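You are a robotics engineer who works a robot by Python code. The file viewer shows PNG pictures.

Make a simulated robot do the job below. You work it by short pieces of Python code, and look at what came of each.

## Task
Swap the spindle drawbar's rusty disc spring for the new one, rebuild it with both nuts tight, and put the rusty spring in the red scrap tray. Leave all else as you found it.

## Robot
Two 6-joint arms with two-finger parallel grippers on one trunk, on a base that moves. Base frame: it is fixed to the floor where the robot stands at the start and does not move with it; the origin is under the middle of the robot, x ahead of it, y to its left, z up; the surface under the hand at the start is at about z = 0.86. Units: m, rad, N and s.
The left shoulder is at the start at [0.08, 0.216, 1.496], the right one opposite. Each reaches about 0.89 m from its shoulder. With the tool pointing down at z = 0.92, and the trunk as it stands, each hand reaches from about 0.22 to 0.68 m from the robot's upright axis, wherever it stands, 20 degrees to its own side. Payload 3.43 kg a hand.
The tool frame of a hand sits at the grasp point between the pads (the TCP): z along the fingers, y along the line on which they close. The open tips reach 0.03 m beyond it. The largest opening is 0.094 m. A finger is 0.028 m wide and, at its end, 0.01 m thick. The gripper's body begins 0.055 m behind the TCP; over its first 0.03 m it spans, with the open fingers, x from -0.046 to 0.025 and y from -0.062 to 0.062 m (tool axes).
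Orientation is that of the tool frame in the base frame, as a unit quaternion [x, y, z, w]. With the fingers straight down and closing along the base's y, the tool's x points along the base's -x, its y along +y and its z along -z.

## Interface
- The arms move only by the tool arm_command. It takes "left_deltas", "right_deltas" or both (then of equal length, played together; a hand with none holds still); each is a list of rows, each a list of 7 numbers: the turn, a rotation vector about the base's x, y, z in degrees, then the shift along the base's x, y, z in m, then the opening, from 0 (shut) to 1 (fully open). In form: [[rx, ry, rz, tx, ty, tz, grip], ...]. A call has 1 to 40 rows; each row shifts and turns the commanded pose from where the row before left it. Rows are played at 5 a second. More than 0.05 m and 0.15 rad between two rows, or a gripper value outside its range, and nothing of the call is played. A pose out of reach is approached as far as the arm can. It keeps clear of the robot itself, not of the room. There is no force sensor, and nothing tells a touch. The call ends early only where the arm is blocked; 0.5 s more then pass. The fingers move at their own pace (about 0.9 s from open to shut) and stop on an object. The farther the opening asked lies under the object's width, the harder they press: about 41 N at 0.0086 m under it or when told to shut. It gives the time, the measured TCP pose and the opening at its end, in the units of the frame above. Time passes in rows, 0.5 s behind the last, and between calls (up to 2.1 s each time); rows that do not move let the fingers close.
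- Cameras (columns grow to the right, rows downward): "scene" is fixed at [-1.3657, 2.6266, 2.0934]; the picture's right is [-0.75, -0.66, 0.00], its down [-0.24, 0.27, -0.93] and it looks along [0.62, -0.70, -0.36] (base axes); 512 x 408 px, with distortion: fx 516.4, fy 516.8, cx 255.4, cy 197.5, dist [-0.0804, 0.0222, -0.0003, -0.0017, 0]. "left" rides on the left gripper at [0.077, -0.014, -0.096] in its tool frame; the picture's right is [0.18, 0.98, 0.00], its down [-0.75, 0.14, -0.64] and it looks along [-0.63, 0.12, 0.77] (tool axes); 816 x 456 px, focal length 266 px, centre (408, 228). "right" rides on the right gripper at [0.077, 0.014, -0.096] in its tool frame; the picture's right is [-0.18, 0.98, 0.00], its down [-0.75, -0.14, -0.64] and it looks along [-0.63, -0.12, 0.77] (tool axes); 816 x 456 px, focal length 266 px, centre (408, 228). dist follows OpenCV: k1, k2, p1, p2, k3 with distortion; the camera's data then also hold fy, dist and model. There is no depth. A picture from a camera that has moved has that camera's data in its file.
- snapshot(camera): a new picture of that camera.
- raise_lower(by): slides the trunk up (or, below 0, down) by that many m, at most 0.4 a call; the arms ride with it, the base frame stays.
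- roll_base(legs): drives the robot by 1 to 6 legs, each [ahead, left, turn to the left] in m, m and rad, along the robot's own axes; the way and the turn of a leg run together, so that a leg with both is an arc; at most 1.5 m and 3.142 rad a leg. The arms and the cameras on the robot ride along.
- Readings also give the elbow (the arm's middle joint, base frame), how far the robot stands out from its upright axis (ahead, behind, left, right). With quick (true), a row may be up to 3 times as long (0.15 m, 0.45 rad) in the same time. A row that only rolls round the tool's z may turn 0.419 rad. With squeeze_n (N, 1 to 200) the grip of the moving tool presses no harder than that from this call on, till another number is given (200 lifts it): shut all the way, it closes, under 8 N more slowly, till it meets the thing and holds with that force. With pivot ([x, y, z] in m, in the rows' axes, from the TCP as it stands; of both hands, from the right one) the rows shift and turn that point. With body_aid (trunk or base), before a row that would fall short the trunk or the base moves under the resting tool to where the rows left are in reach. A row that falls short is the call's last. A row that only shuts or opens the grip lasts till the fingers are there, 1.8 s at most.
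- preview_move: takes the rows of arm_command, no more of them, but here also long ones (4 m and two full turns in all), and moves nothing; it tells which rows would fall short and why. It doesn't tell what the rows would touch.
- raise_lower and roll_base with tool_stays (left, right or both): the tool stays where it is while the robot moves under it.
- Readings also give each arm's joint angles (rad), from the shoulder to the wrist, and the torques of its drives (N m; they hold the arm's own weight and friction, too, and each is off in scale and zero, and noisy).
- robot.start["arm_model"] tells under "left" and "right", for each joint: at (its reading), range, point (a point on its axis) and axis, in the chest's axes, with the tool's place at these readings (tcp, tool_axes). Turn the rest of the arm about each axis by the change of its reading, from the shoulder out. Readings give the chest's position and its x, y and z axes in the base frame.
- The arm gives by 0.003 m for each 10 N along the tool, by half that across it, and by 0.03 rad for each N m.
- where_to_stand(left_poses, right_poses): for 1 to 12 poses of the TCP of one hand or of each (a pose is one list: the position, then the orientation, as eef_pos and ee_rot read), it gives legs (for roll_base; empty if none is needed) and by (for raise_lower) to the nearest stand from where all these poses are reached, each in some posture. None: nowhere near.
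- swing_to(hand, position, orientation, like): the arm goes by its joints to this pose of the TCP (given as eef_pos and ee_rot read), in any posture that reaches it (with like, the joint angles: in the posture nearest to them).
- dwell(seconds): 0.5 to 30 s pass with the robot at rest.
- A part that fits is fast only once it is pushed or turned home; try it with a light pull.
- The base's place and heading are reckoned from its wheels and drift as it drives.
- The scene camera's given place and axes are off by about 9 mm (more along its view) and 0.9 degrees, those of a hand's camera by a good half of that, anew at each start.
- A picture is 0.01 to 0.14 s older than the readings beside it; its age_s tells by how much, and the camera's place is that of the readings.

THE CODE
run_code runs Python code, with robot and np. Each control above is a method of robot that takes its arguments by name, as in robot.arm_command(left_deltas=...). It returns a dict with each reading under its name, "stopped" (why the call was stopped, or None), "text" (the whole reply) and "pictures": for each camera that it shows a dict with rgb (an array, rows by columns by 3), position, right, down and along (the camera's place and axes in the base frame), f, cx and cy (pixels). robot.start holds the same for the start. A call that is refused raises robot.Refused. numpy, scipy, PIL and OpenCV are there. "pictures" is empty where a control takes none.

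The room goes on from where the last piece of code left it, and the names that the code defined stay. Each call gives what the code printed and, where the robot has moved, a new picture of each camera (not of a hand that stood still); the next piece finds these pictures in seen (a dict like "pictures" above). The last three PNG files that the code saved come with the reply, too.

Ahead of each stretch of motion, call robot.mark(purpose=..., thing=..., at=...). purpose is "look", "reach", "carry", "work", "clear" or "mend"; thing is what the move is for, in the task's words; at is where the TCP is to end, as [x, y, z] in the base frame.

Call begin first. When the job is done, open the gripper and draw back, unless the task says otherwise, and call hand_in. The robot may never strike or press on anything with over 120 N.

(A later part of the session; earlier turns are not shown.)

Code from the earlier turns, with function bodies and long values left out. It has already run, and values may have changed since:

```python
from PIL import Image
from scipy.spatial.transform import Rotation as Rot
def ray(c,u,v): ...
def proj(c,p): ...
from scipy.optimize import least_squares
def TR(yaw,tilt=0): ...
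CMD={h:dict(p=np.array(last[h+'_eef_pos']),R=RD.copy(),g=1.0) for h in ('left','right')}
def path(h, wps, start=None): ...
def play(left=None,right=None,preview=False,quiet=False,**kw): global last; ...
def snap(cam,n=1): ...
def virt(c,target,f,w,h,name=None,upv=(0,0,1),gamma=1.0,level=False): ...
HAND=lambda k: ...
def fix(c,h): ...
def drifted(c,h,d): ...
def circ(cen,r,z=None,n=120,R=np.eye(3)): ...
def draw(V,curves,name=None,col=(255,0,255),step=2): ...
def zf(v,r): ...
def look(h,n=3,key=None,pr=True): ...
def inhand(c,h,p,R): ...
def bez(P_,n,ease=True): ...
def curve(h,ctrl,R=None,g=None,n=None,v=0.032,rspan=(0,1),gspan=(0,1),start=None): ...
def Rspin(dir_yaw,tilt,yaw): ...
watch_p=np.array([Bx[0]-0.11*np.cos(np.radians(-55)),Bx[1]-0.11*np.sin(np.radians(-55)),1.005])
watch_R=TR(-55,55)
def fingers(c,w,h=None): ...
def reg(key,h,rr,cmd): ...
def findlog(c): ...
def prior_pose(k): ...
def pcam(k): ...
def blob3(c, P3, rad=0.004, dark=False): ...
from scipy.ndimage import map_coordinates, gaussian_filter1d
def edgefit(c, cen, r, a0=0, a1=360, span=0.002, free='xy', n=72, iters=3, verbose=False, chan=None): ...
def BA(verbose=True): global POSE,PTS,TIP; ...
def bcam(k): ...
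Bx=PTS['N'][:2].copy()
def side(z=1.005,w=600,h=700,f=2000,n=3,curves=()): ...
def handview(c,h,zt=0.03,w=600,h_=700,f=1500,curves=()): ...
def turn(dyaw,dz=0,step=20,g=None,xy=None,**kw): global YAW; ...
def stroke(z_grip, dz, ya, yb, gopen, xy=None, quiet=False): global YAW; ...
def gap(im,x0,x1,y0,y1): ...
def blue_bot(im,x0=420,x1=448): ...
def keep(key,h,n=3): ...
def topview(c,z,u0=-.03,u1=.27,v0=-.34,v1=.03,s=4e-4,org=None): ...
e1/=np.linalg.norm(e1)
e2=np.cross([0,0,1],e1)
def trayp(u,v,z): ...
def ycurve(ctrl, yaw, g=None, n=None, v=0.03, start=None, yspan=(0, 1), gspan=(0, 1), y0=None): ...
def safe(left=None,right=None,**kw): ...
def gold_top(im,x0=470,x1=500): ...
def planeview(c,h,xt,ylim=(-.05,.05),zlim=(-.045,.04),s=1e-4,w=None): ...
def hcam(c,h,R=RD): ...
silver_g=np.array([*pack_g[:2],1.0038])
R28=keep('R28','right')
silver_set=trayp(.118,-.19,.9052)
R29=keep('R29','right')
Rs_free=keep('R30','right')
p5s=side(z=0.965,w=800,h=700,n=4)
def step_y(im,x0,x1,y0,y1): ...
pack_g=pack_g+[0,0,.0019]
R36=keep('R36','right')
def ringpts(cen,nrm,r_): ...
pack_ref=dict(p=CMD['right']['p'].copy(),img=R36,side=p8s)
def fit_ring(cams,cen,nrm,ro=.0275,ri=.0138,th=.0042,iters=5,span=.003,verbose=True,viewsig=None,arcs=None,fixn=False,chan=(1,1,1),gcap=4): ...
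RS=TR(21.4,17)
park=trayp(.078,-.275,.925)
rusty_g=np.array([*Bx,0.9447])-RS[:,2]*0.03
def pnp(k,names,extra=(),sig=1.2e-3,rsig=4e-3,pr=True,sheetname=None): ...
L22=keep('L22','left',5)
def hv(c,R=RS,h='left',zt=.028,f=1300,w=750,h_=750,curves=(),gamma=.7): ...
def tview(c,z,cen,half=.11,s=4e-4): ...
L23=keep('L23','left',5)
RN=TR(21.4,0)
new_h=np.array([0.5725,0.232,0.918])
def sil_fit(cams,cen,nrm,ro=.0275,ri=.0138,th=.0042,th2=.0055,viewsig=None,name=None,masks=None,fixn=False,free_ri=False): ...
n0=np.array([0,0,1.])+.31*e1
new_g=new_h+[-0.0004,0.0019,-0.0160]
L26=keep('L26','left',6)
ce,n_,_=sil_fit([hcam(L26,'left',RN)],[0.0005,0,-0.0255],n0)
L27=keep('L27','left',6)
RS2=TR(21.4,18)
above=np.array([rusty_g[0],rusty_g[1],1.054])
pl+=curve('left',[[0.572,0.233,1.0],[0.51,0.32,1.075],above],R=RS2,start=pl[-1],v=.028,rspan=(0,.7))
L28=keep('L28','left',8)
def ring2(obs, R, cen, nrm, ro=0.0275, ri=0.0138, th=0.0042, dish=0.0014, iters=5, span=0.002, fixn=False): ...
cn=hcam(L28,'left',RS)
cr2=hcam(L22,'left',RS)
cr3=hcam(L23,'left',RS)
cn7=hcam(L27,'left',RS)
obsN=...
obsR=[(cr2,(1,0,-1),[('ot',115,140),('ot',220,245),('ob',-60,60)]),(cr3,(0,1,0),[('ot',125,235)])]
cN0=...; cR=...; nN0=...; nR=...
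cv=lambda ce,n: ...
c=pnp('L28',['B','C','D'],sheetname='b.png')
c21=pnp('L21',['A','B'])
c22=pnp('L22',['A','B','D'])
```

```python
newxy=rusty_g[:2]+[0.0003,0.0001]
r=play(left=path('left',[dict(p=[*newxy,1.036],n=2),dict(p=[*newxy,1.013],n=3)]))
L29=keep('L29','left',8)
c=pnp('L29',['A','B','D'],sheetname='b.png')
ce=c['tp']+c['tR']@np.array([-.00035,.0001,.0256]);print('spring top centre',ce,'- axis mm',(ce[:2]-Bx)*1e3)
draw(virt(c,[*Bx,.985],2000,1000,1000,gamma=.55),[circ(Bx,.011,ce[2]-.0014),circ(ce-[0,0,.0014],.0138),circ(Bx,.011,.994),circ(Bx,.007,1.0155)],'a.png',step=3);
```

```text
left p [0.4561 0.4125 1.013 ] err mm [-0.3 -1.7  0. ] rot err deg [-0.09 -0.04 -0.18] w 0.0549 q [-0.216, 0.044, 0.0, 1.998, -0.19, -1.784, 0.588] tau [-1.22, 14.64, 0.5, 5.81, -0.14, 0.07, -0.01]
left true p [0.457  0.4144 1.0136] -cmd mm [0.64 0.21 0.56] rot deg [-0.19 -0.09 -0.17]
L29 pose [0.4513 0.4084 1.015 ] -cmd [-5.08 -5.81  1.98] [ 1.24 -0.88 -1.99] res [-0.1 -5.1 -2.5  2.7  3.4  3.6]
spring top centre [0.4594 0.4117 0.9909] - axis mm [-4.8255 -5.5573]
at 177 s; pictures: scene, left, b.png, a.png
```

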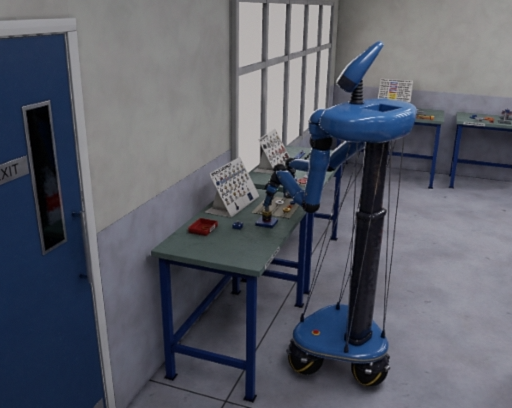

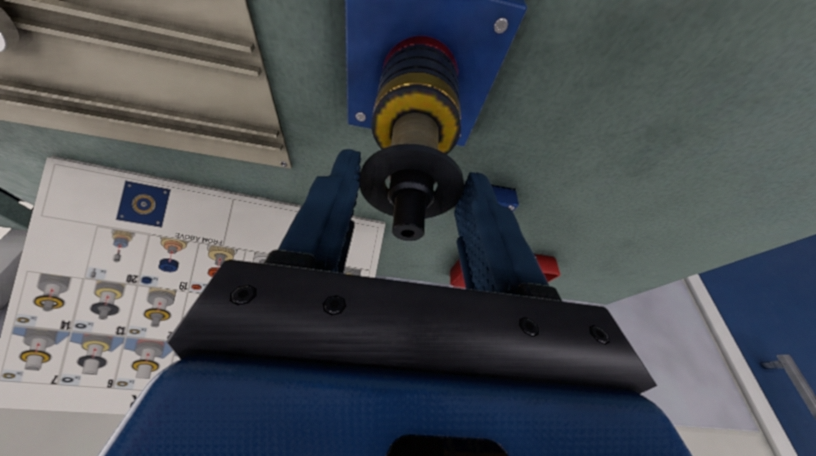

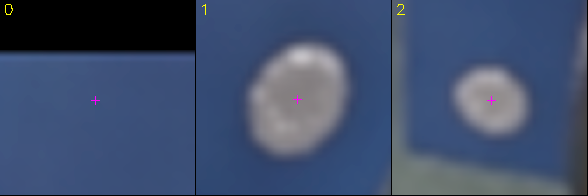

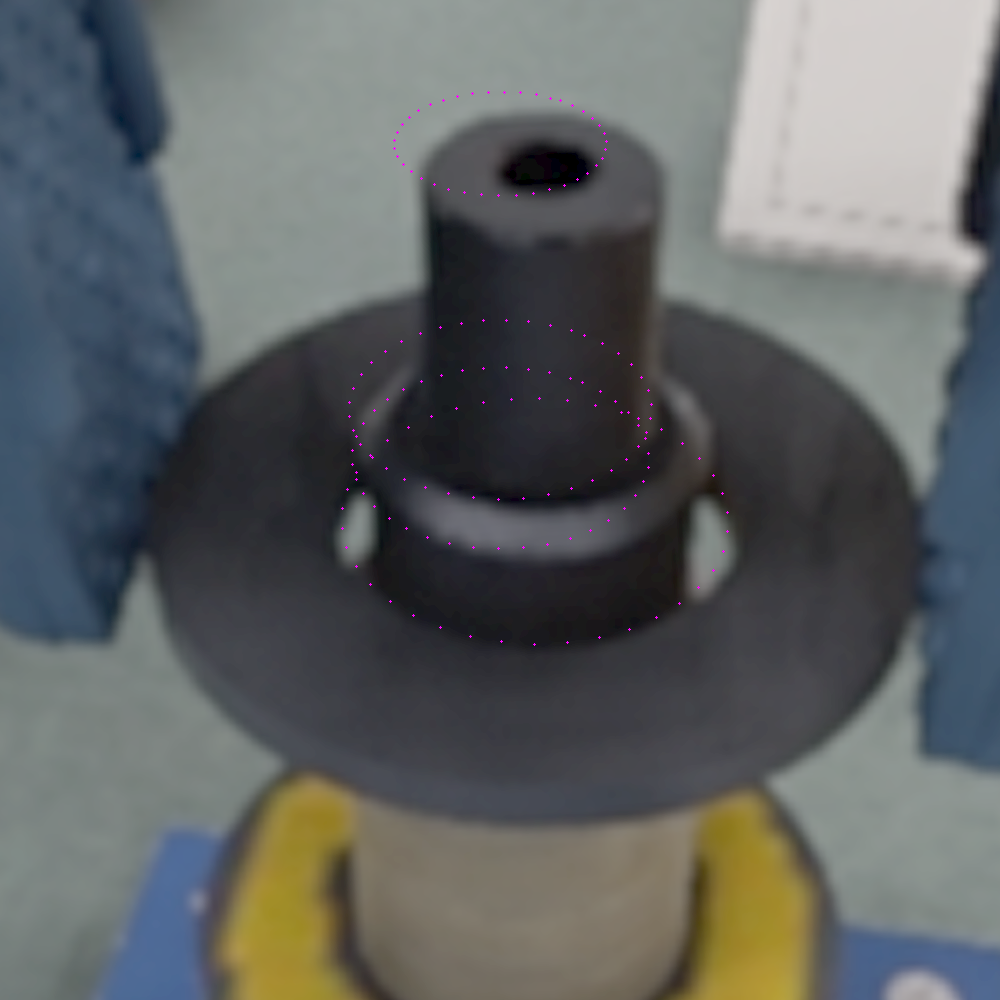

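```python
Vv=virt(c,[*Bx,.985],2000,1000,1000)
o,d=ray(Vv,544,172);uvtop=proj(c,o+d);print(uvtop)
# height of the rod's top from the right camera's sharp views
for k,ns in (('R14',['A','B','D']),('R18',['B','C','D']),('R28',['A','D'])):
    cc=pnp(k,ns,pr=False);ce_,_=edgefit(cc,[*Bx,1.0155],.0034,0,360,free='xyr',span=.002,chan=(1,1,1));o,d=ray(cc,*proj(cc,ce_));t=((Bx-o[:2])@d[:2])/(d[:2]@d[:2]);print(k,o+t*d)
c=pnp('L29',['B','D'],extra=[([*Bx,1.0157],uvtop)])
ce=c['tp']+c['tR']@np.array([-.00035,.0001,.0256]);print('spring top centre',ce,'- axis mm',(ce[:2]-Bx)*1e3)
draw(virt(c,[*Bx,.985],2000,1000,1000,gamma=.55),[circ(Bx,.011,ce[2]-.0014),circ(ce-[0,0,.0014],.0138),circ(Bx,.011,.994),circ(Bx,.007,1.0157)],'a.png',step=3);
```

```text
[407.4991 232.5278]
R14 [0.4644 0.4171 1.0149]
R18 [0.4643 0.4172 1.0154]
R28 [0.464  0.4172 1.0139]
L29 pose [0.4567 0.4142 1.0133] -cmd [0.28 0.01 0.28] [-0.35  0.05 -0.11] res [-0.2 -0.   0.2 -0.2  0.   0.1]
spring top centre [0.4643 0.4172 0.989 ] - axis mm [ 0.0362 -0.1506]
at 177 s; pictures: a.png
```

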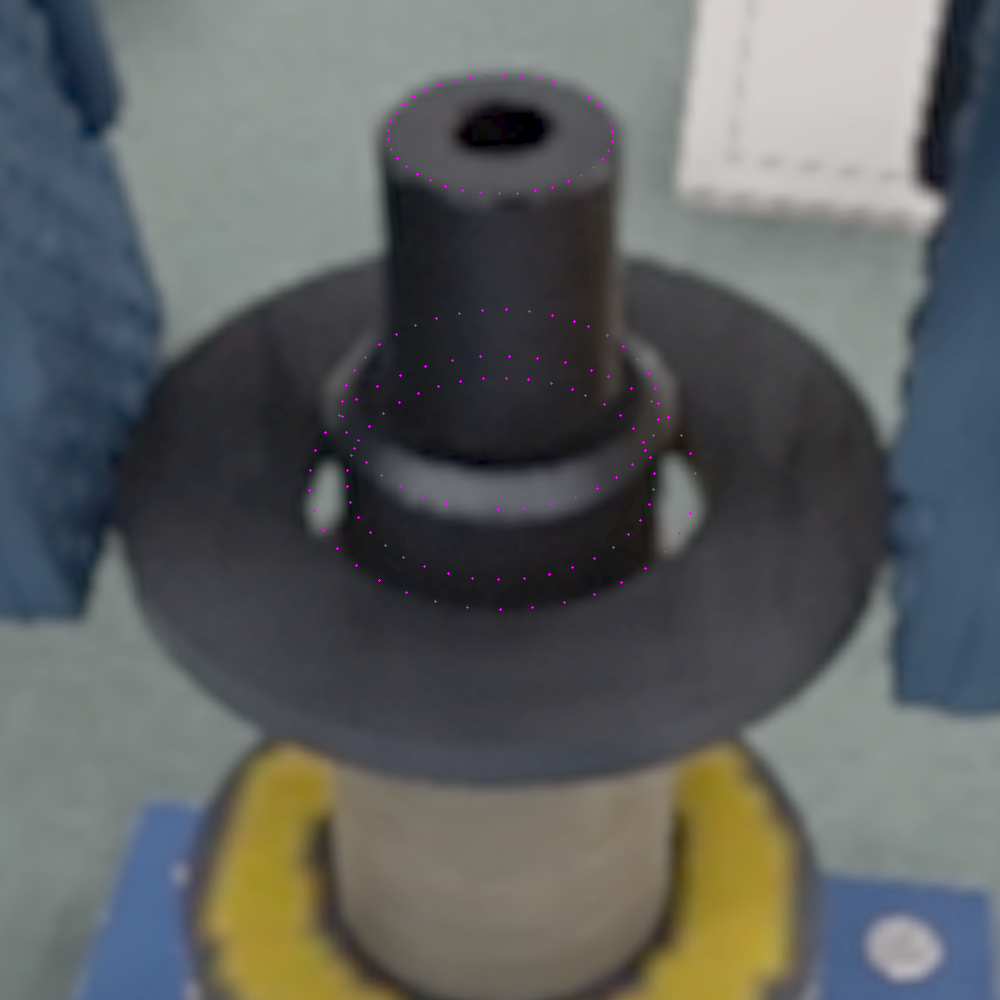

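```python
r=play(left=path('left',[dict(p=[*newxy,1.0],n=4)]))
L30=keep('L30','left',4);ims=[hv(L30,RS,gamma=.55,w=700)]
if r['left_joint torques'][1]>12.0 and abs(r['left_eef_pos'][2]-1.0)<0.0025:
    r=play(left=path('left',[dict(p=[*newxy,0.978],n=3),dict(p=[*newxy,0.9718],n=2)]))
    L31=keep('L31','left',4);ims.append(hv(L31,RS,gamma=.55,w=700))
Image.fromarray(np.hstack(ims)).save('a.png')
```

```text
left p [0.4558 0.4134 1.0009] err mm [-0.6 -0.8  0.9] rot err deg [-0.28  0.27 -0.08] w 0.0549 q [-0.215, 0.033, 0.0, 1.97, -0.187, -1.749, 0.595] tau [-0.62, 16.76, 0.64, 5.85, -0.39, 0.86, -0.06]
left true p [0.4568 0.4148 1.0009] -cmd mm [0.44 0.59 0.88] rot deg [-0.19  0.2  -0.11]
left p [0.4555 0.4146 0.974 ] err mm [-0.9  0.4  2.2] rot err deg [-0.11  0.07 -0.18] w 0.0549 q [-0.216, 0.014, 0.0, 1.901, -0.187, -1.663, 0.613] tau [-1.2, 16.3, 0.44, 5.5, -0.38, 1.04, 0.0]
left true p [0.4558 0.4137 0.9732] -cmd mm [-0.54 -0.5   1.44] rot deg [-0.05  0.12 -0.03]
at 180 s; pictures: scene, left, a.png
```

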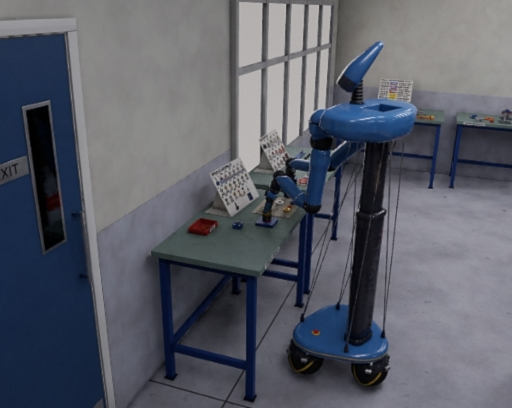

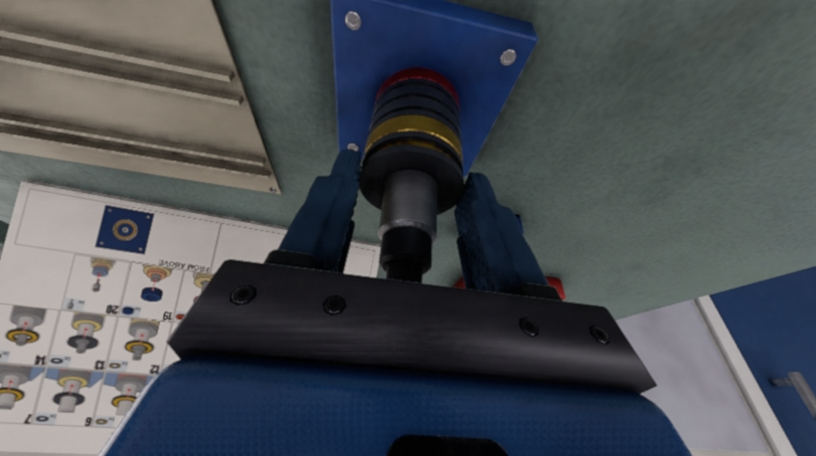

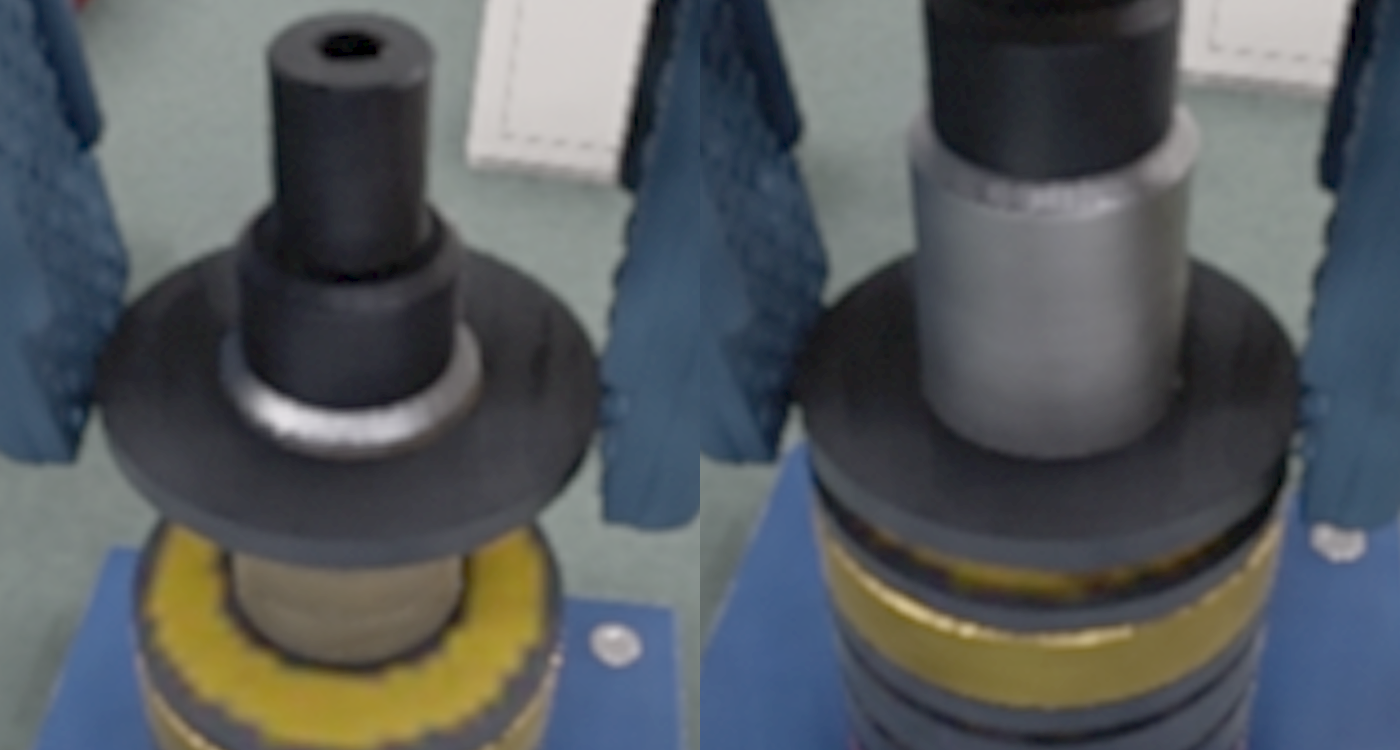

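```python
robot.mark(purpose='clear',thing='new disc spring',at=list(map(float,watch_p)))
r=play(left=[(np.array([*newxy,0.9712]),RS2,0),(np.array([*newxy,0.9712]),RS2,0.75)])
L32=keep('L32','left',6)
c=pnp('L32',['A','B','D']);c0=bcam('L20')
cv_=[circ(Bx,.0275,.948),circ(Bx,.0275,.9436)]
Image.fromarray(np.hstack([draw(virt(x,[*Bx,.948],1500,750,750,gamma=.55),cv_,step=3) for x in (c,c0)])).save('a.png')
```

```text
left p [0.4564 0.4123 0.9715] err mm [ 0.  -1.9  0.3] rot err deg [-0.11  0.07 -0.18] w 0.0708 q [-0.216, 0.014, 0.0, 1.897, -0.187, -1.658, 0.614] tau [-1.58, 13.5, 0.61, 5.95, -0.15, 0.11, -0.02]
left true p [0.4566 0.4145 0.9722] -cmd mm [0.2  0.26 0.97] rot deg [-0.1   0.07 -0.01]
L32 pose [0.4575 0.4133 0.9716] -cmd [ 1.13 -0.89  0.41] [-0.09  0.08 -0.08] res [-0.  -0.  -0.   0.1  0.  -0.1]
at 181 s; pictures: scene, left, a.png
```

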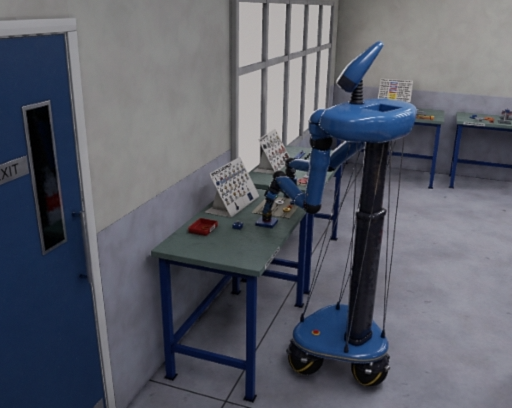

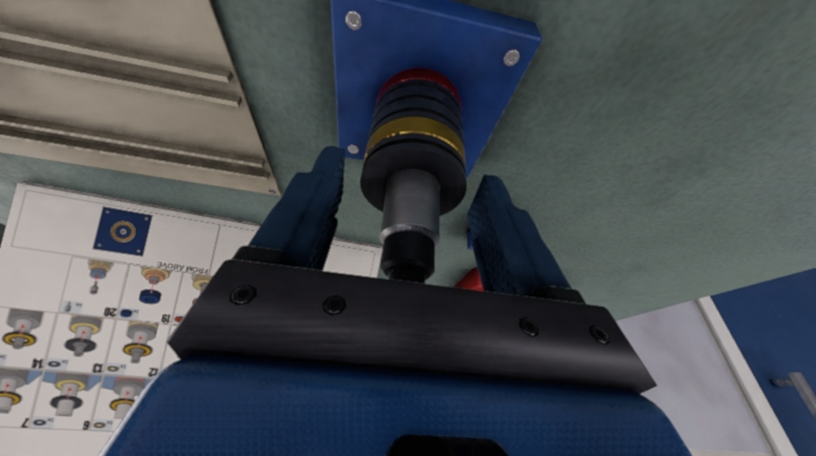

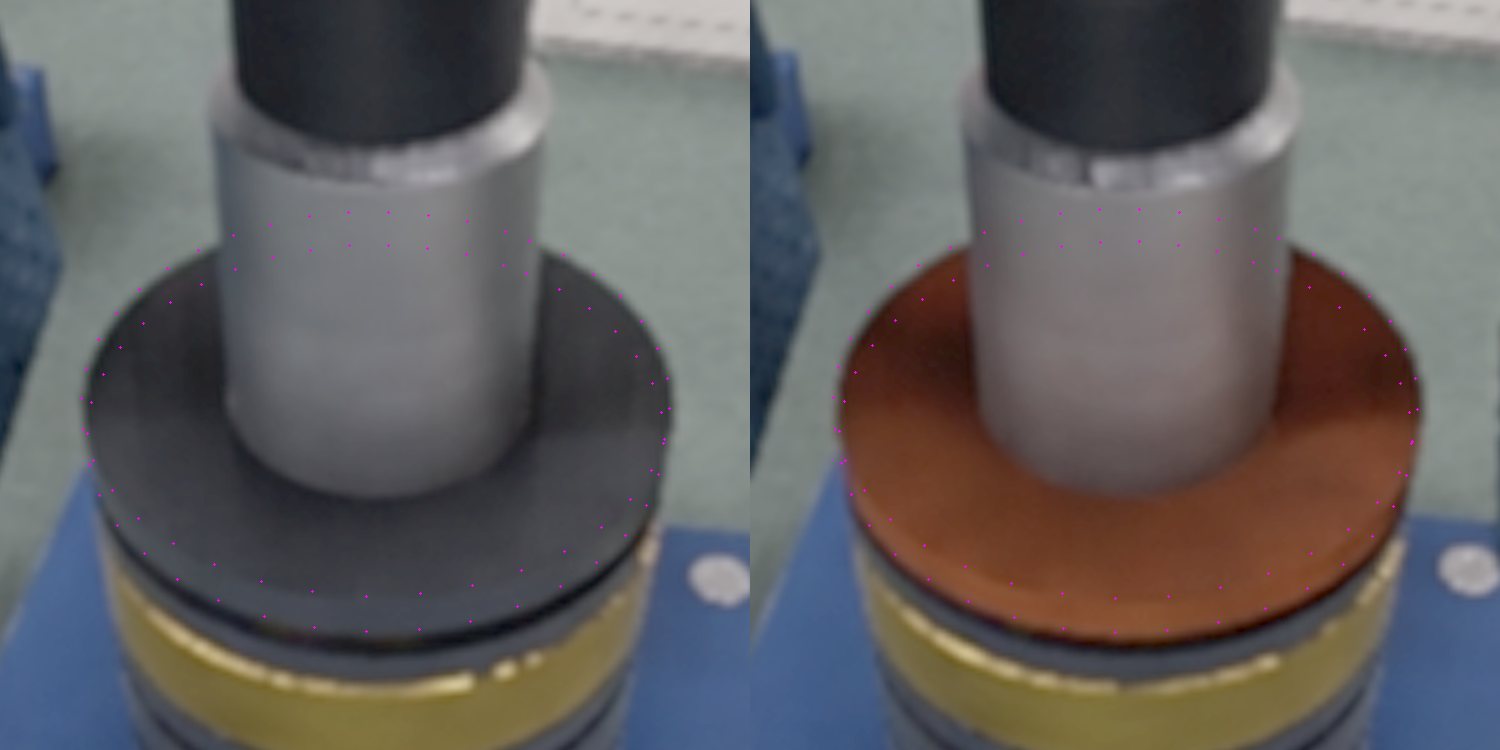

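```python
robot.mark(purpose='carry',thing='the four good disc springs back onto the drawbar',at=list(map(float,pack_g)))
p0=CMD['left']['p'];pl=path('left',[dict(p=p0+[0,0,.02],n=2)]);N=11;d0=np.linalg.norm(p0[:2]-Bx)
for k in range(1,N+1):
    u=k/N;u=.45*u+.55*(3*u*u-2*u**3);yaw=21.4-76.4*k/N;tl=18+37*k/N;d=d0+(0.11-d0)*u
    pl.append((np.array([Bx[0]-d*np.cos(np.radians(yaw)),Bx[1]-d*np.sin(np.radians(yaw)),0.9912+0.0138*u]),TR(yaw,tl),0.75+0.1*u))
pl[-1]=(watch_p,watch_R,0.85)
pr=ycurve([[park[0],park[1],1.02],[0.50,0.32,1.066],pack_ref['p']],125,v=0.023)
print(len(pl),len(pr))
r=safe(pl,pr)
L40=keep('L40','left',6);R38=keep('R38','right',4)
c=pnp('L40',['B','C','h1','h2']);c13=pnp('L13',['B','C','h1','h2'])
WATCH='L40'
def side(z=1.005,w=600,h=700,f=2000,n=3,curves=()):
    c=snap('left',n);o=bcam(WATCH);o['rgb']=c['rgb']
    return draw(virt(o,[*Bx,z],f,w,h,gamma=.7,level=True),curves)
s=side(z=0.995,w=800,h=1100,n=4)
Image.fromarray(np.hstack([s,pack_ref['side']])).save('a.png')
ca=pnp('R38',['A','D']);cb=pnp('R36',['A','D'])
Image.fromarray(np.hstack([handview(c_,'right',f=1100,zt=.04,w=700,h_=900) for c_ in (R38,R36)])).save('b.png')
```

```text
13 20
left p [0.4004 0.5069 1.0052] err mm [-0.8  0.3  0.2] rot err deg [ 0.05 -0.01 -0.31] w 0.0798 q [0.623, -0.176, 0.0, 1.953, 0.962, -1.646, -1.374] tau [-1.17, 8.68, 0.69, 5.75, 1.05, 0.01, -0.02]
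right p [0.4634 0.4153 1.0587] err mm [-1.5 -1.6  0.7] rot err deg [0.11 0.2  0.23] w 0.0542 q [-0.752, 0.653, 0.0, 1.257, 0.003, -1.909, -1.497] tau [-0.65, 20.05, 0.08, 7.87, 0.03, -0.21, 0.06]
left true p [0.4026 0.5069 1.0044] -cmd mm [ 1.34  0.39 -0.59] rot deg [ 0.15 -0.06 -0.09]
right true p [0.4648 0.416  1.058 ] -cmd mm [-0.13 -0.97  0.02] rot deg [0.13 0.17 0.24]
L40 pose [0.4018 0.5072 1.0051] -cmd [0.61 0.65 0.1 ] [ 0.17 -0.04 -0.08] res [-0.2  0.   0.5  0.  -0.2 -0.1  0.   0. ]
L13 pose [0.4022 0.5061 1.0043] -cmd [ 0.96 -0.48 -0.71] [0.16 0.29 0.33] res [-0.2 -0.   0.5  0.  -0.3 -0.   0.  -0. ]
R38 pose [0.4647 0.4164 1.0576] -cmd [-0.21 -0.54 -0.37] [0.17 0.12 0.34] res [-0.1 -0.1  0.1  0.1]
R36 pose [0.4646 0.4169 1.0576] -cmd [-0.34 -0.08 -0.4 ] [0.15 0.08 0.42] res [-0.1 -0.2  0.1  0.2]
at 185 s; pictures: scene, right, left, a.png, b.png
```

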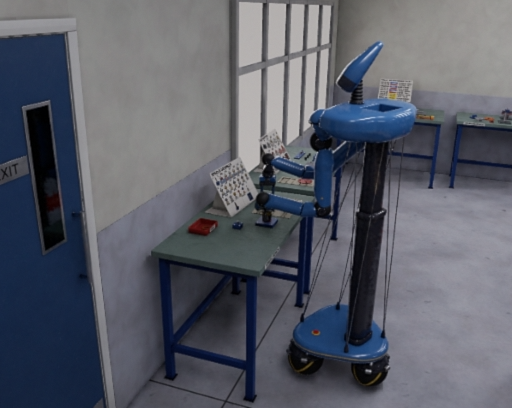

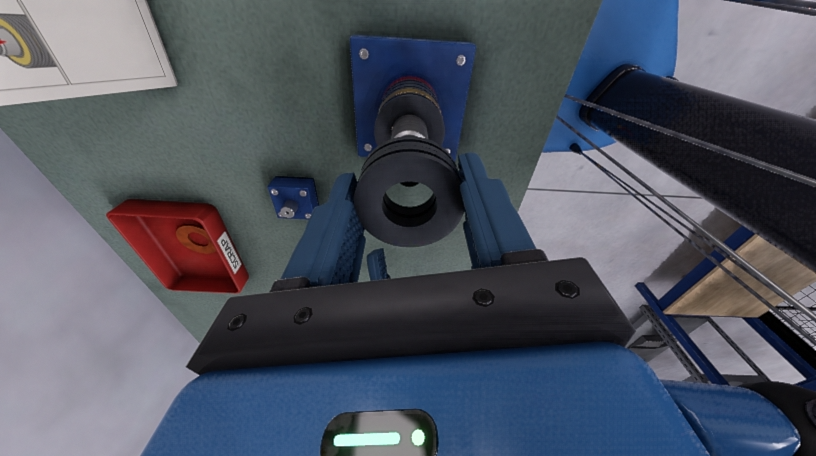

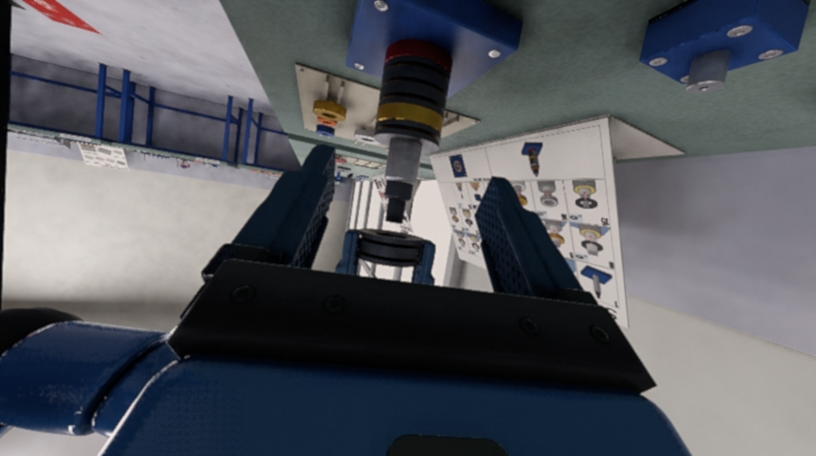

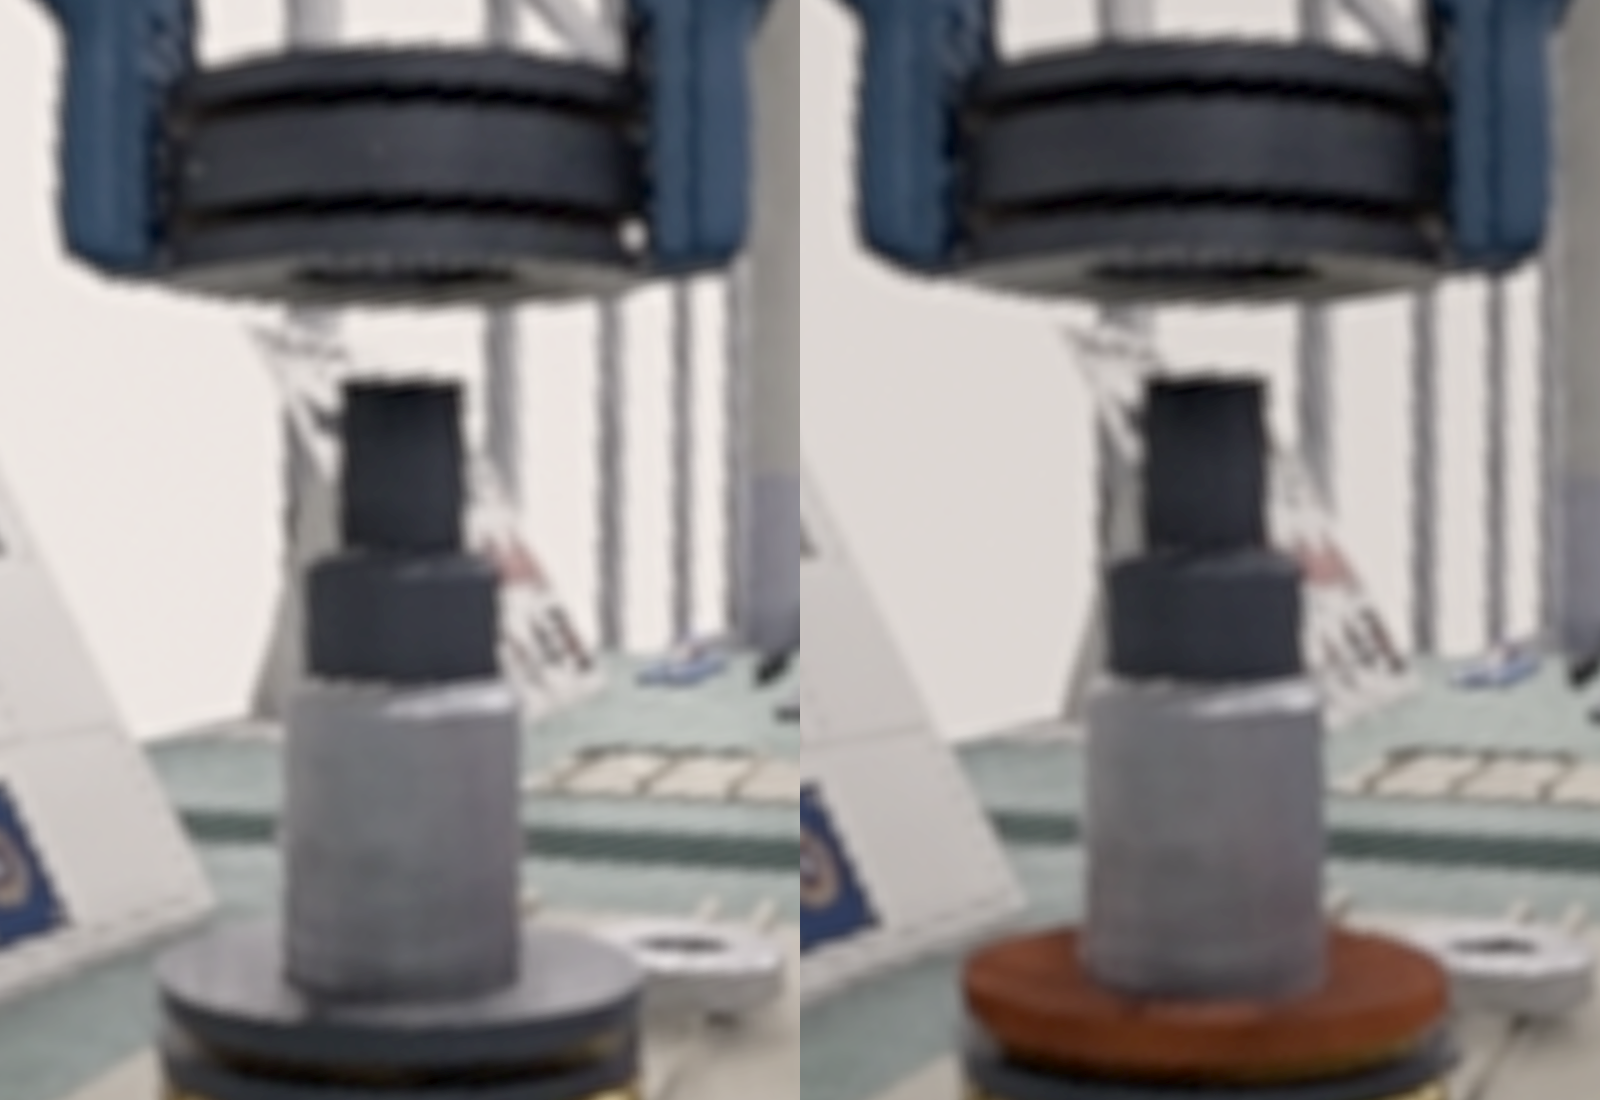

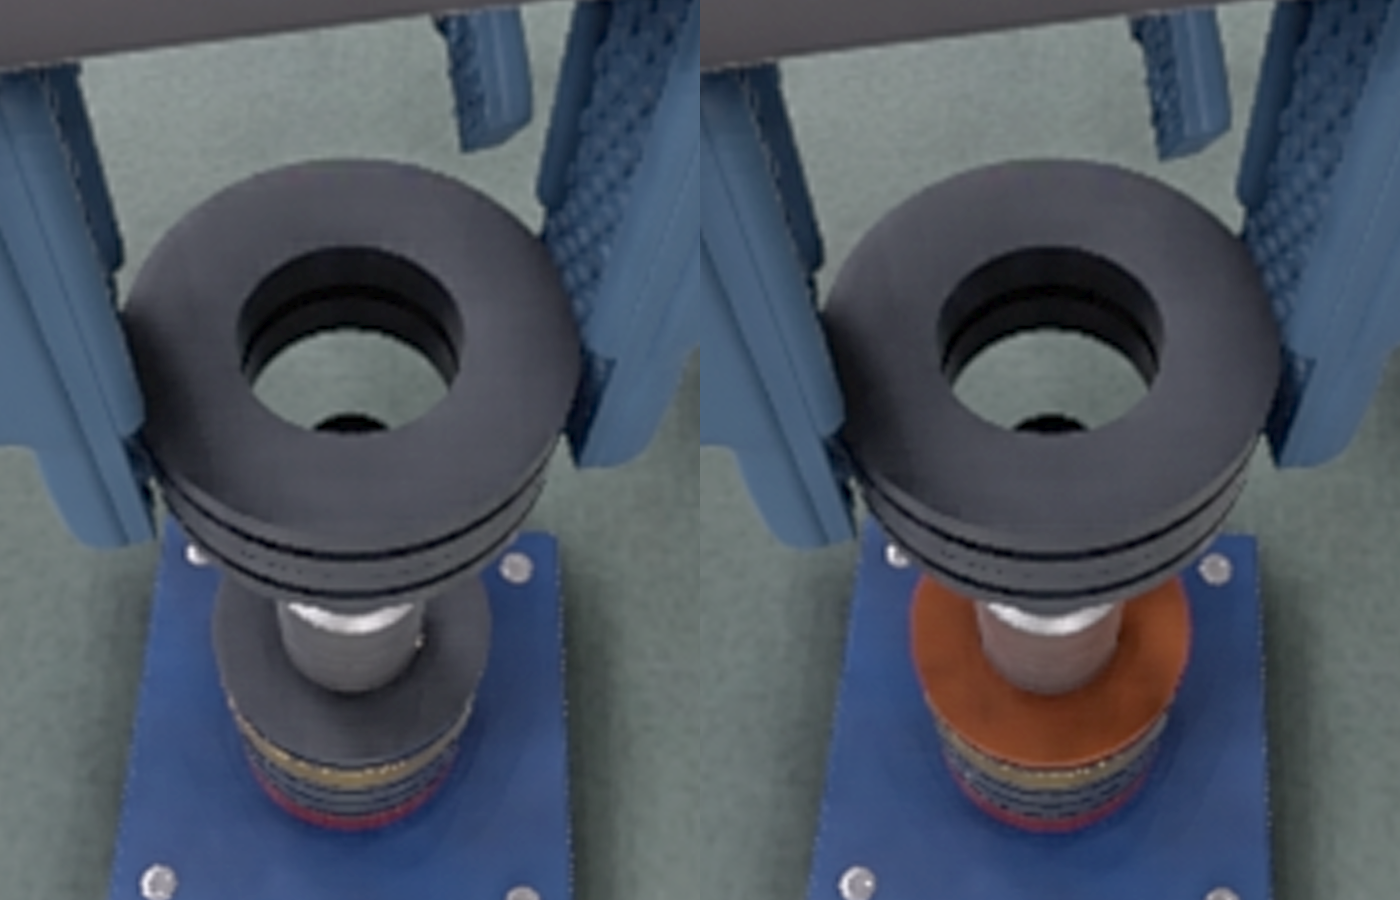

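```python
pxy=pack_g[:2]+[0,0.0004]
r=play(right=path('right',[dict(p=[*pxy,1.018],n=3),dict(p=[*pxy,1.005],n=4)]))
ims=[side(z=0.975,w=800,h=900,n=3)]
if r['right_joint torques'][1]>16.8 and r['right_eef_pos'][2]<1.0068:
    r=play(right=path('right',[dict(p=[*pxy,0.986],n=4),dict(p=[*pxy,pack_g[2]-.0008],n=2)]))
    ims.append(side(z=0.975,w=800,h=900,n=3))
Image.fromarray(np.hstack(ims)).save('a.png')
```

```text
right p [0.4637 0.4172 1.0057] err mm [-1.2 -0.1  0.7] rot err deg [0.11 0.2  0.23] w 0.0542 q [-0.754, 0.632, 0.0, 1.129, 0.003, -1.761, -1.497] tau [-1.01, 19.18, -0.02, 7.72, 0.03, -0.14, 0.1]
right p [0.4633 0.4166 0.9807] err mm [-1.6 -0.7  0.4] rot err deg [0.21 0.15 0.23] w 0.0542 q [-0.752, 0.628, 0.0, 1.058, 0.003, -1.686, -1.497] tau [-0.55, 19.82, 0.27, 7.64, -0.12, -0.06, 0.13]
at 188 s; pictures: scene, right, a.png
```

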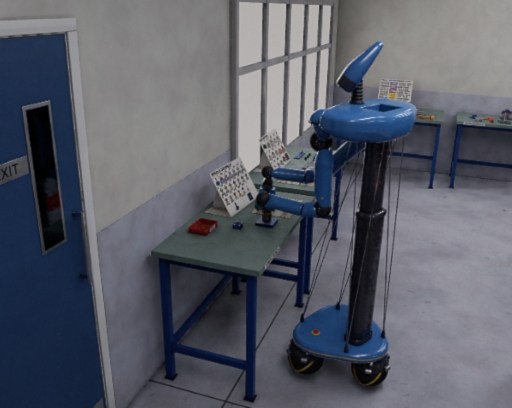

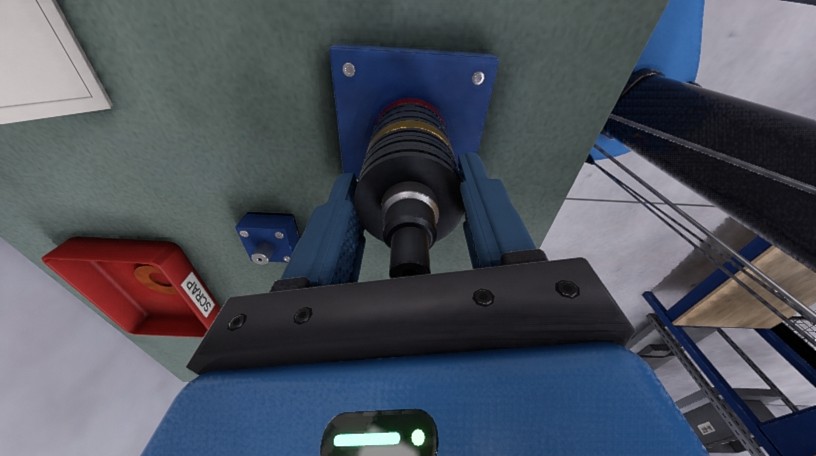

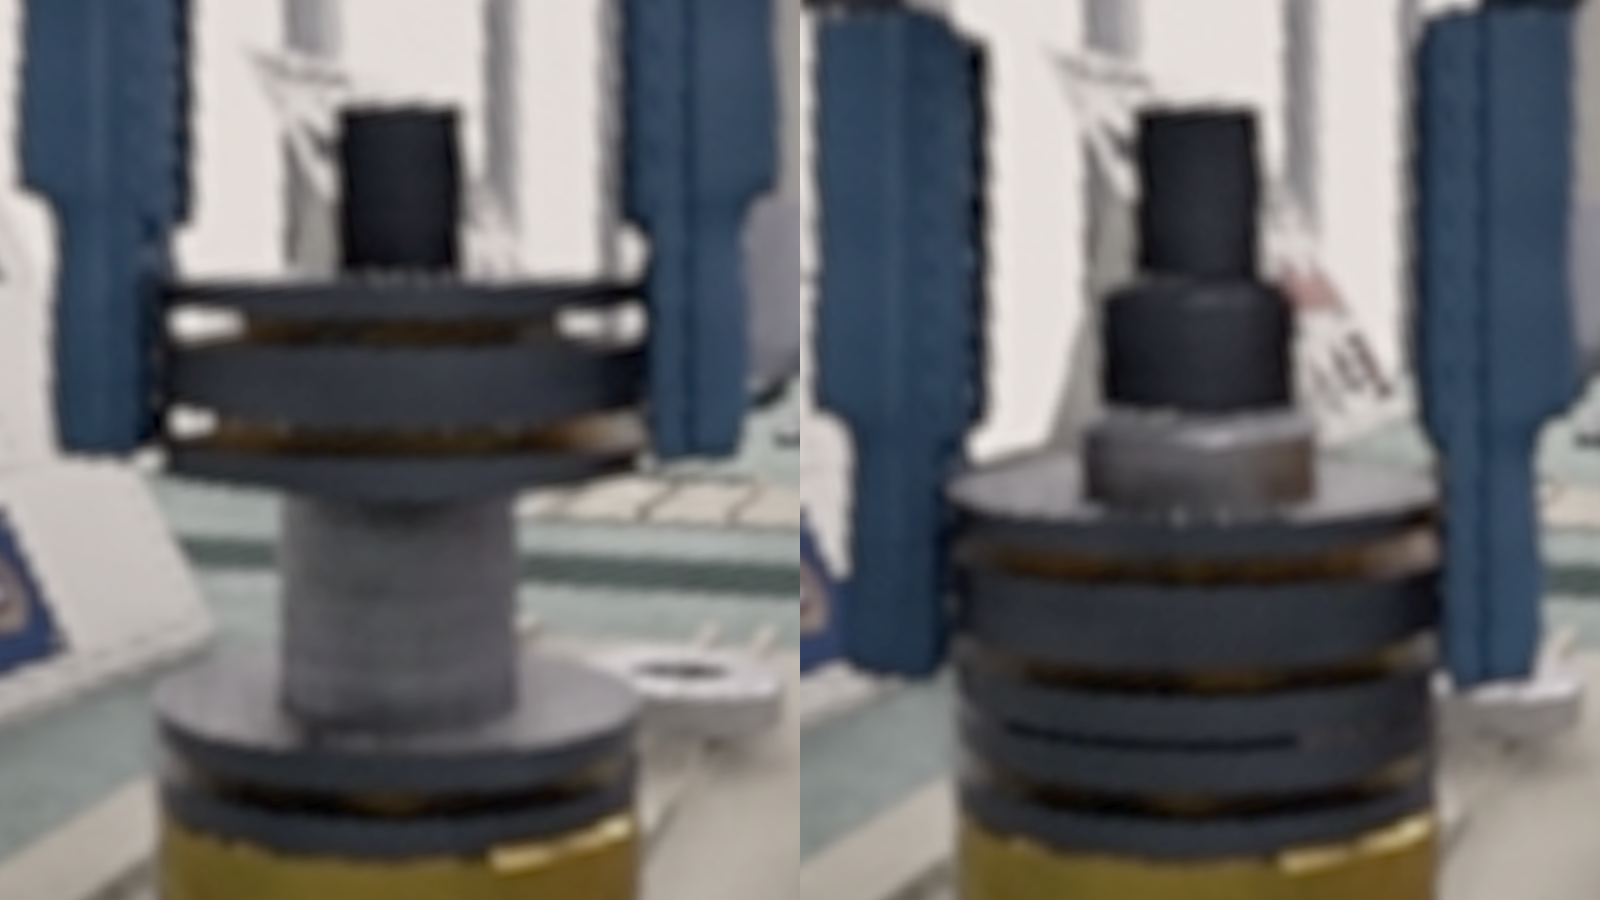

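```python
p=np.array([*pxy,pack_g[2]-.0032])
r=play(right=[(p,TR(125),0),(p,TR(125),0)])
robot.mark(purpose='clear',thing='the four good disc springs',at=[float(pxy[0]),float(pxy[1]),1.056])
r=play(right=[(p,TR(125),0.72)],quiet=True)
sA=side(z=0.965,w=800,h=700,n=4)
robot.mark(purpose='reach',thing='silver ring',at=list(map(float,silver_set)))
pr=path('right',[dict(p=[*pxy,1.0],n=1),dict(p=[*pxy,1.056],n=2)])
pr+=ycurve([[0.50,0.34,1.066],[silver_set[0],silver_set[1],1.0],silver_set+[0,0,.014]],125,start=pr[-1])
pr+=path('right',[dict(p=silver_set+[0,0,.004],n=1),dict(p=silver_set+[0,0,-.0005],n=1)],start=pr[-1])
r=safe(right=pr)
R39=keep('R39','right');sB=side(z=0.965,w=800,h=700,n=4)
Image.fromarray(np.hstack([sB,p5s])).save('a.png')
Image.fromarray(np.hstack([handview(c_,'right',f=1200,w=530,h_=600) for c_ in (R39,Rs_free,R28)])).save('b.png')
```

```text
right p [0.4637 0.4159 0.9799] err mm [-1.2 -1.4  2. ] rot err deg [0.21 0.15 0.23] w 0.0542 q [-0.752, 0.627, 0.0, 1.058, 0.003, -1.682, -1.499] tau [-0.55, 16.77, 0.17, 6.25, -0.02, -0.33, 0.1]
right p [0.5993 0.1233 0.9043] err mm [-1.4 -1.5 -0.4] rot err deg [0.26 0.25 0.23] w 0.0678 q [-0.176, 0.738, 0.0, 0.616, 0.003, -1.356, -2.075] tau [-0.46, 18.78, 0.09, 6.86, -0.07, -0.23, 0.1]
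right true p [0.6005 0.1233 0.9058] -cmd mm [-0.25 -1.52  1.06] rot deg [0.24 0.15 0.25]
at 194 s; pictures: scene, right, a.png, b.png
```

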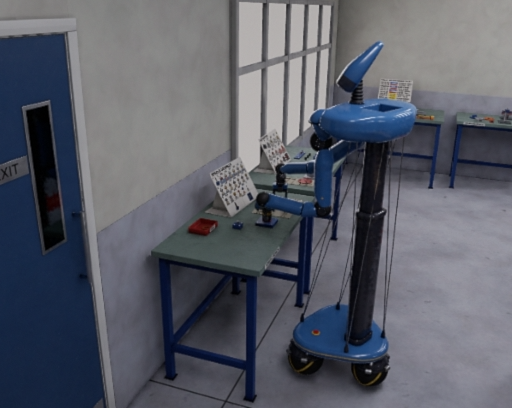

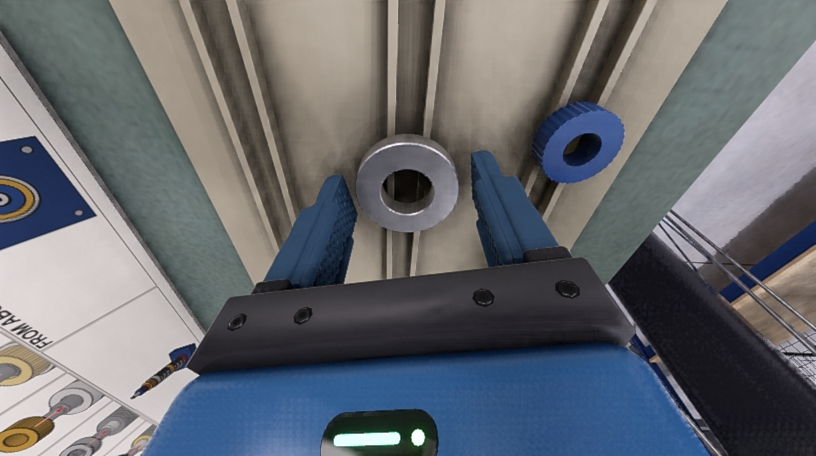

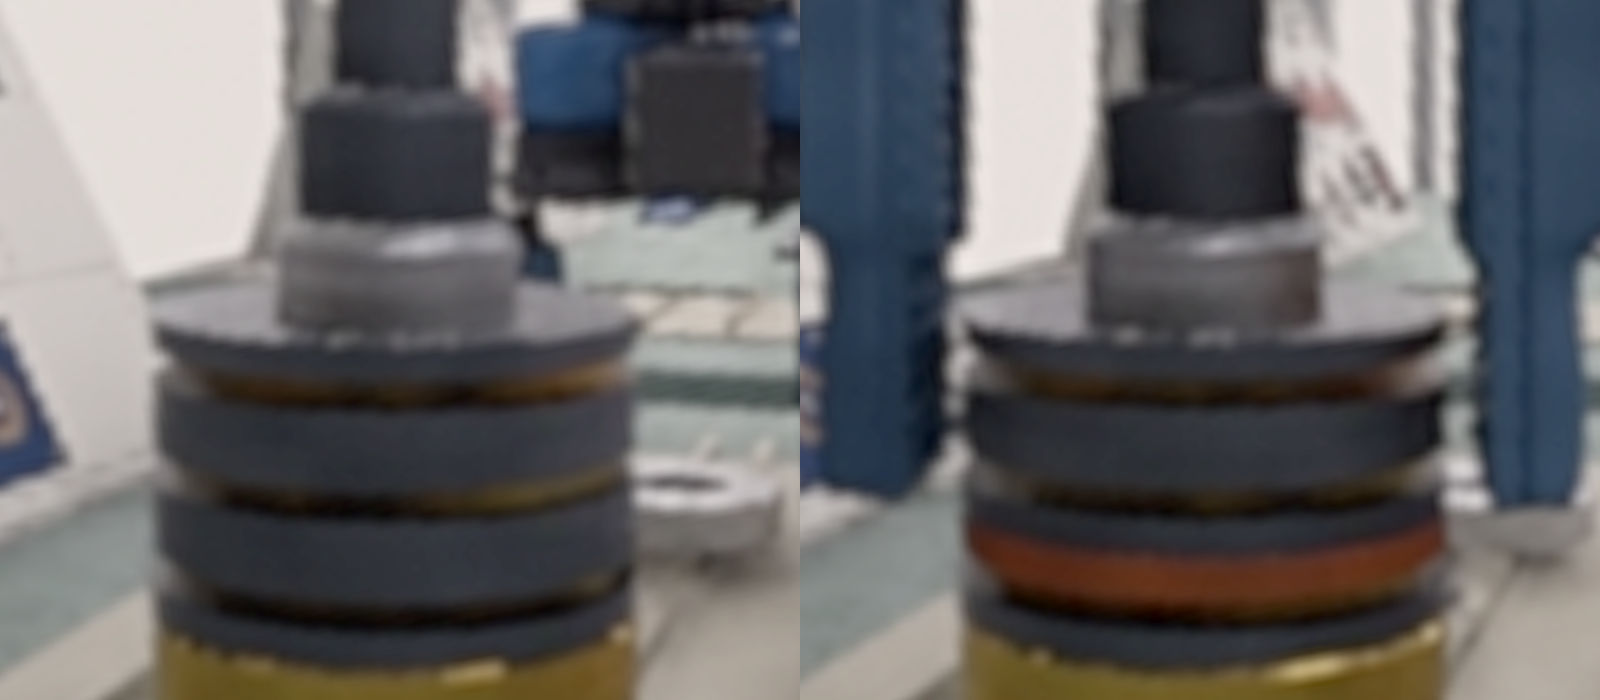

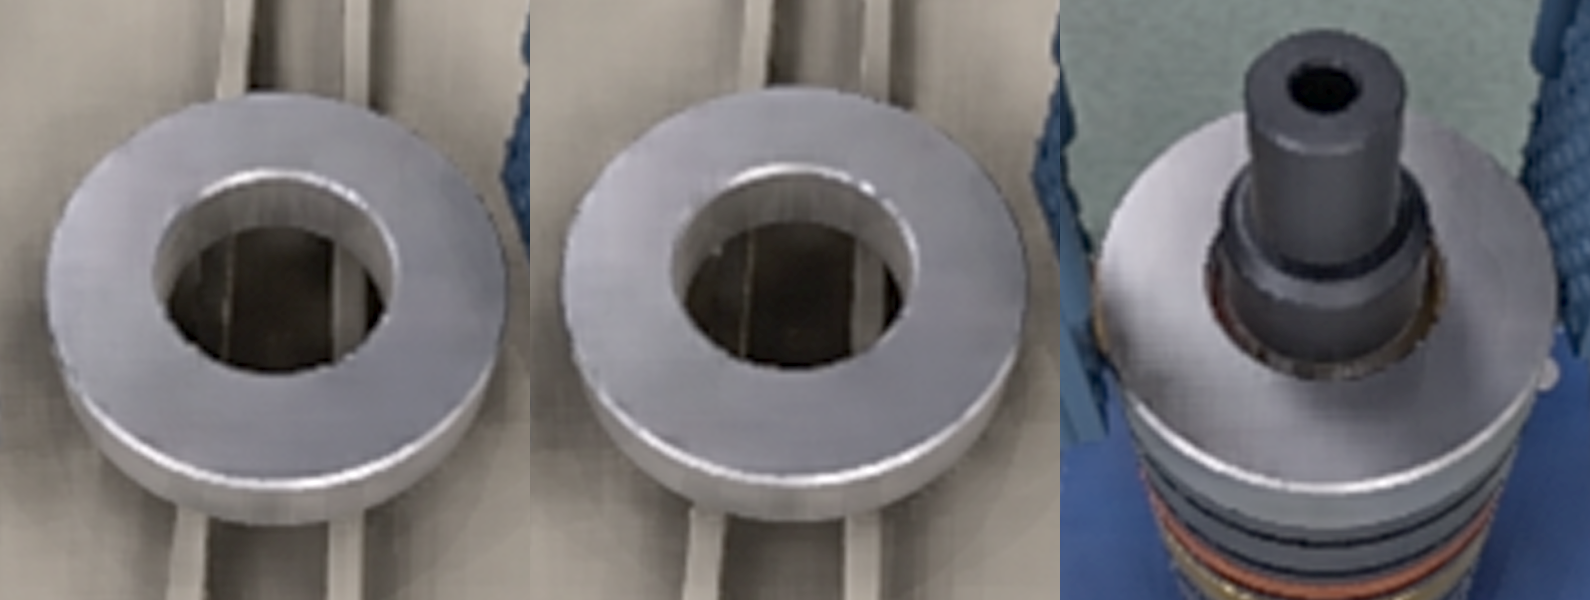

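```python
r=play(right=[(CMD['right']['p']+[0.0004,0.0003,0],TR(125),0)],squeeze_n=30)
R40=keep('R40','right')
robot.mark(purpose='carry',thing='silver ring back onto the drawbar',at=list(map(float,silver_g)))
pr=path('right',[dict(p=CMD['right']['p']+[0,0,.02],n=1)])
pr+=ycurve([[silver_set[0],silver_set[1],1.0],[0.50,0.34,1.075],[*pxy,1.060]],125,start=pr[-1])
pr+=path('right',[dict(p=[*pxy,1.052],n=1),dict(p=[*pxy,1.031],n=2)],start=pr[-1])
r=safe(right=pr)
R41=keep('R41','right');s=side(z=0.985,w=700,h=700)
def fit_top(c,z0,ro,ri,yaw,verbose=True):
    # top face of a held ring, in the hand's frame turned to that yaw; returns centre from the TCP
    cc=hcam(c,'right',TR(yaw));ce,_=edgefit(cc,[0,0,z0],ro,125,235,free='xy',span=.002);ci,r_=edgefit(cc,ce,ri,0,360,free='xyr',span=.001)
    if verbose: print('outer',np.round(ce*1e3,2),'inner',np.round(ci*1e3,2),round(r_*1e3,2))
    return ce
c=pnp('R41',['A','D']);c28=pnp('R28',['A','D'])
zref=0.9823-c28['tp'][2]
a=fit_top(R28,zref,.0275,.0145,125);b=fit_top(R29,zref,.0275,.0145,125);d=fit_top(R41,zref,.0275,.0145,125)
print('ref centre',c28['tp']+b,'now',c['tp']+d,Bx)
Image.fromarray(np.hstack([s,handview(R41,'right',f=1200,w=520),handview(R29,'right',f=1200,w=520)])).save('a.png')
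```

```text
right p [0.6002 0.1258 0.9045] err mm [-0.9  0.7 -0.2] rot err deg [0.11 0.2  0.23] w 0.0556 q [-0.18, 0.747, 0.0, 0.599, 0.003, -1.349, -2.073] tau [-0.44, 20.3, 0.11, 7.08, -0.01, -0.15, 0.07]
right true p [0.6013 0.124  0.905 ] -cmd mm [ 0.11 -1.05  0.27] rot deg [0.13 0.25 0.15]
right p [0.4638 0.4174 1.0306] err mm [-1.1  0.1 -0.4] rot err deg [0.15 0.05 0.08] w 0.0556 q [-0.754, 0.641, 0.0, 1.192, 0.003, -1.833, -1.496] tau [-0.24, 19.45, 0.04, 7.85, -0.03, -0.11, 0.1]
right true p [0.4651 0.4163 1.0303] -cmd mm [ 0.22 -1.02 -0.66] rot deg [0.18 0.09 0.14]
R41 pose [0.4646 0.4172 1.0304] -cmd [-0.36 -0.14 -0.65] [0.2  0.08 0.26] res [-0.1 -0.1  0.1  0.1]
R28 pose [0.4642 0.4174 1.004 ] -cmd [-0.67 -0.44  0.22] [ 0.23 -0.04  0.32] res [-0.  -0.1  0.   0.1]
outer [  0.68  -1.37 -21.72] inner [  0.5   -0.89 -21.72] 14.52
outer [  0.87  -1.24 -21.72] inner [  0.64  -1.35 -21.72] 13.91
outer [  0.73  -1.06 -21.72] inner [  0.51  -0.89 -21.72] 14.46
ref centre [0.465  0.4162 0.9823] now [0.4653 0.4161 1.0086] [0.4642 0.4173]
at 199 s; pictures: scene, right, a.png
```

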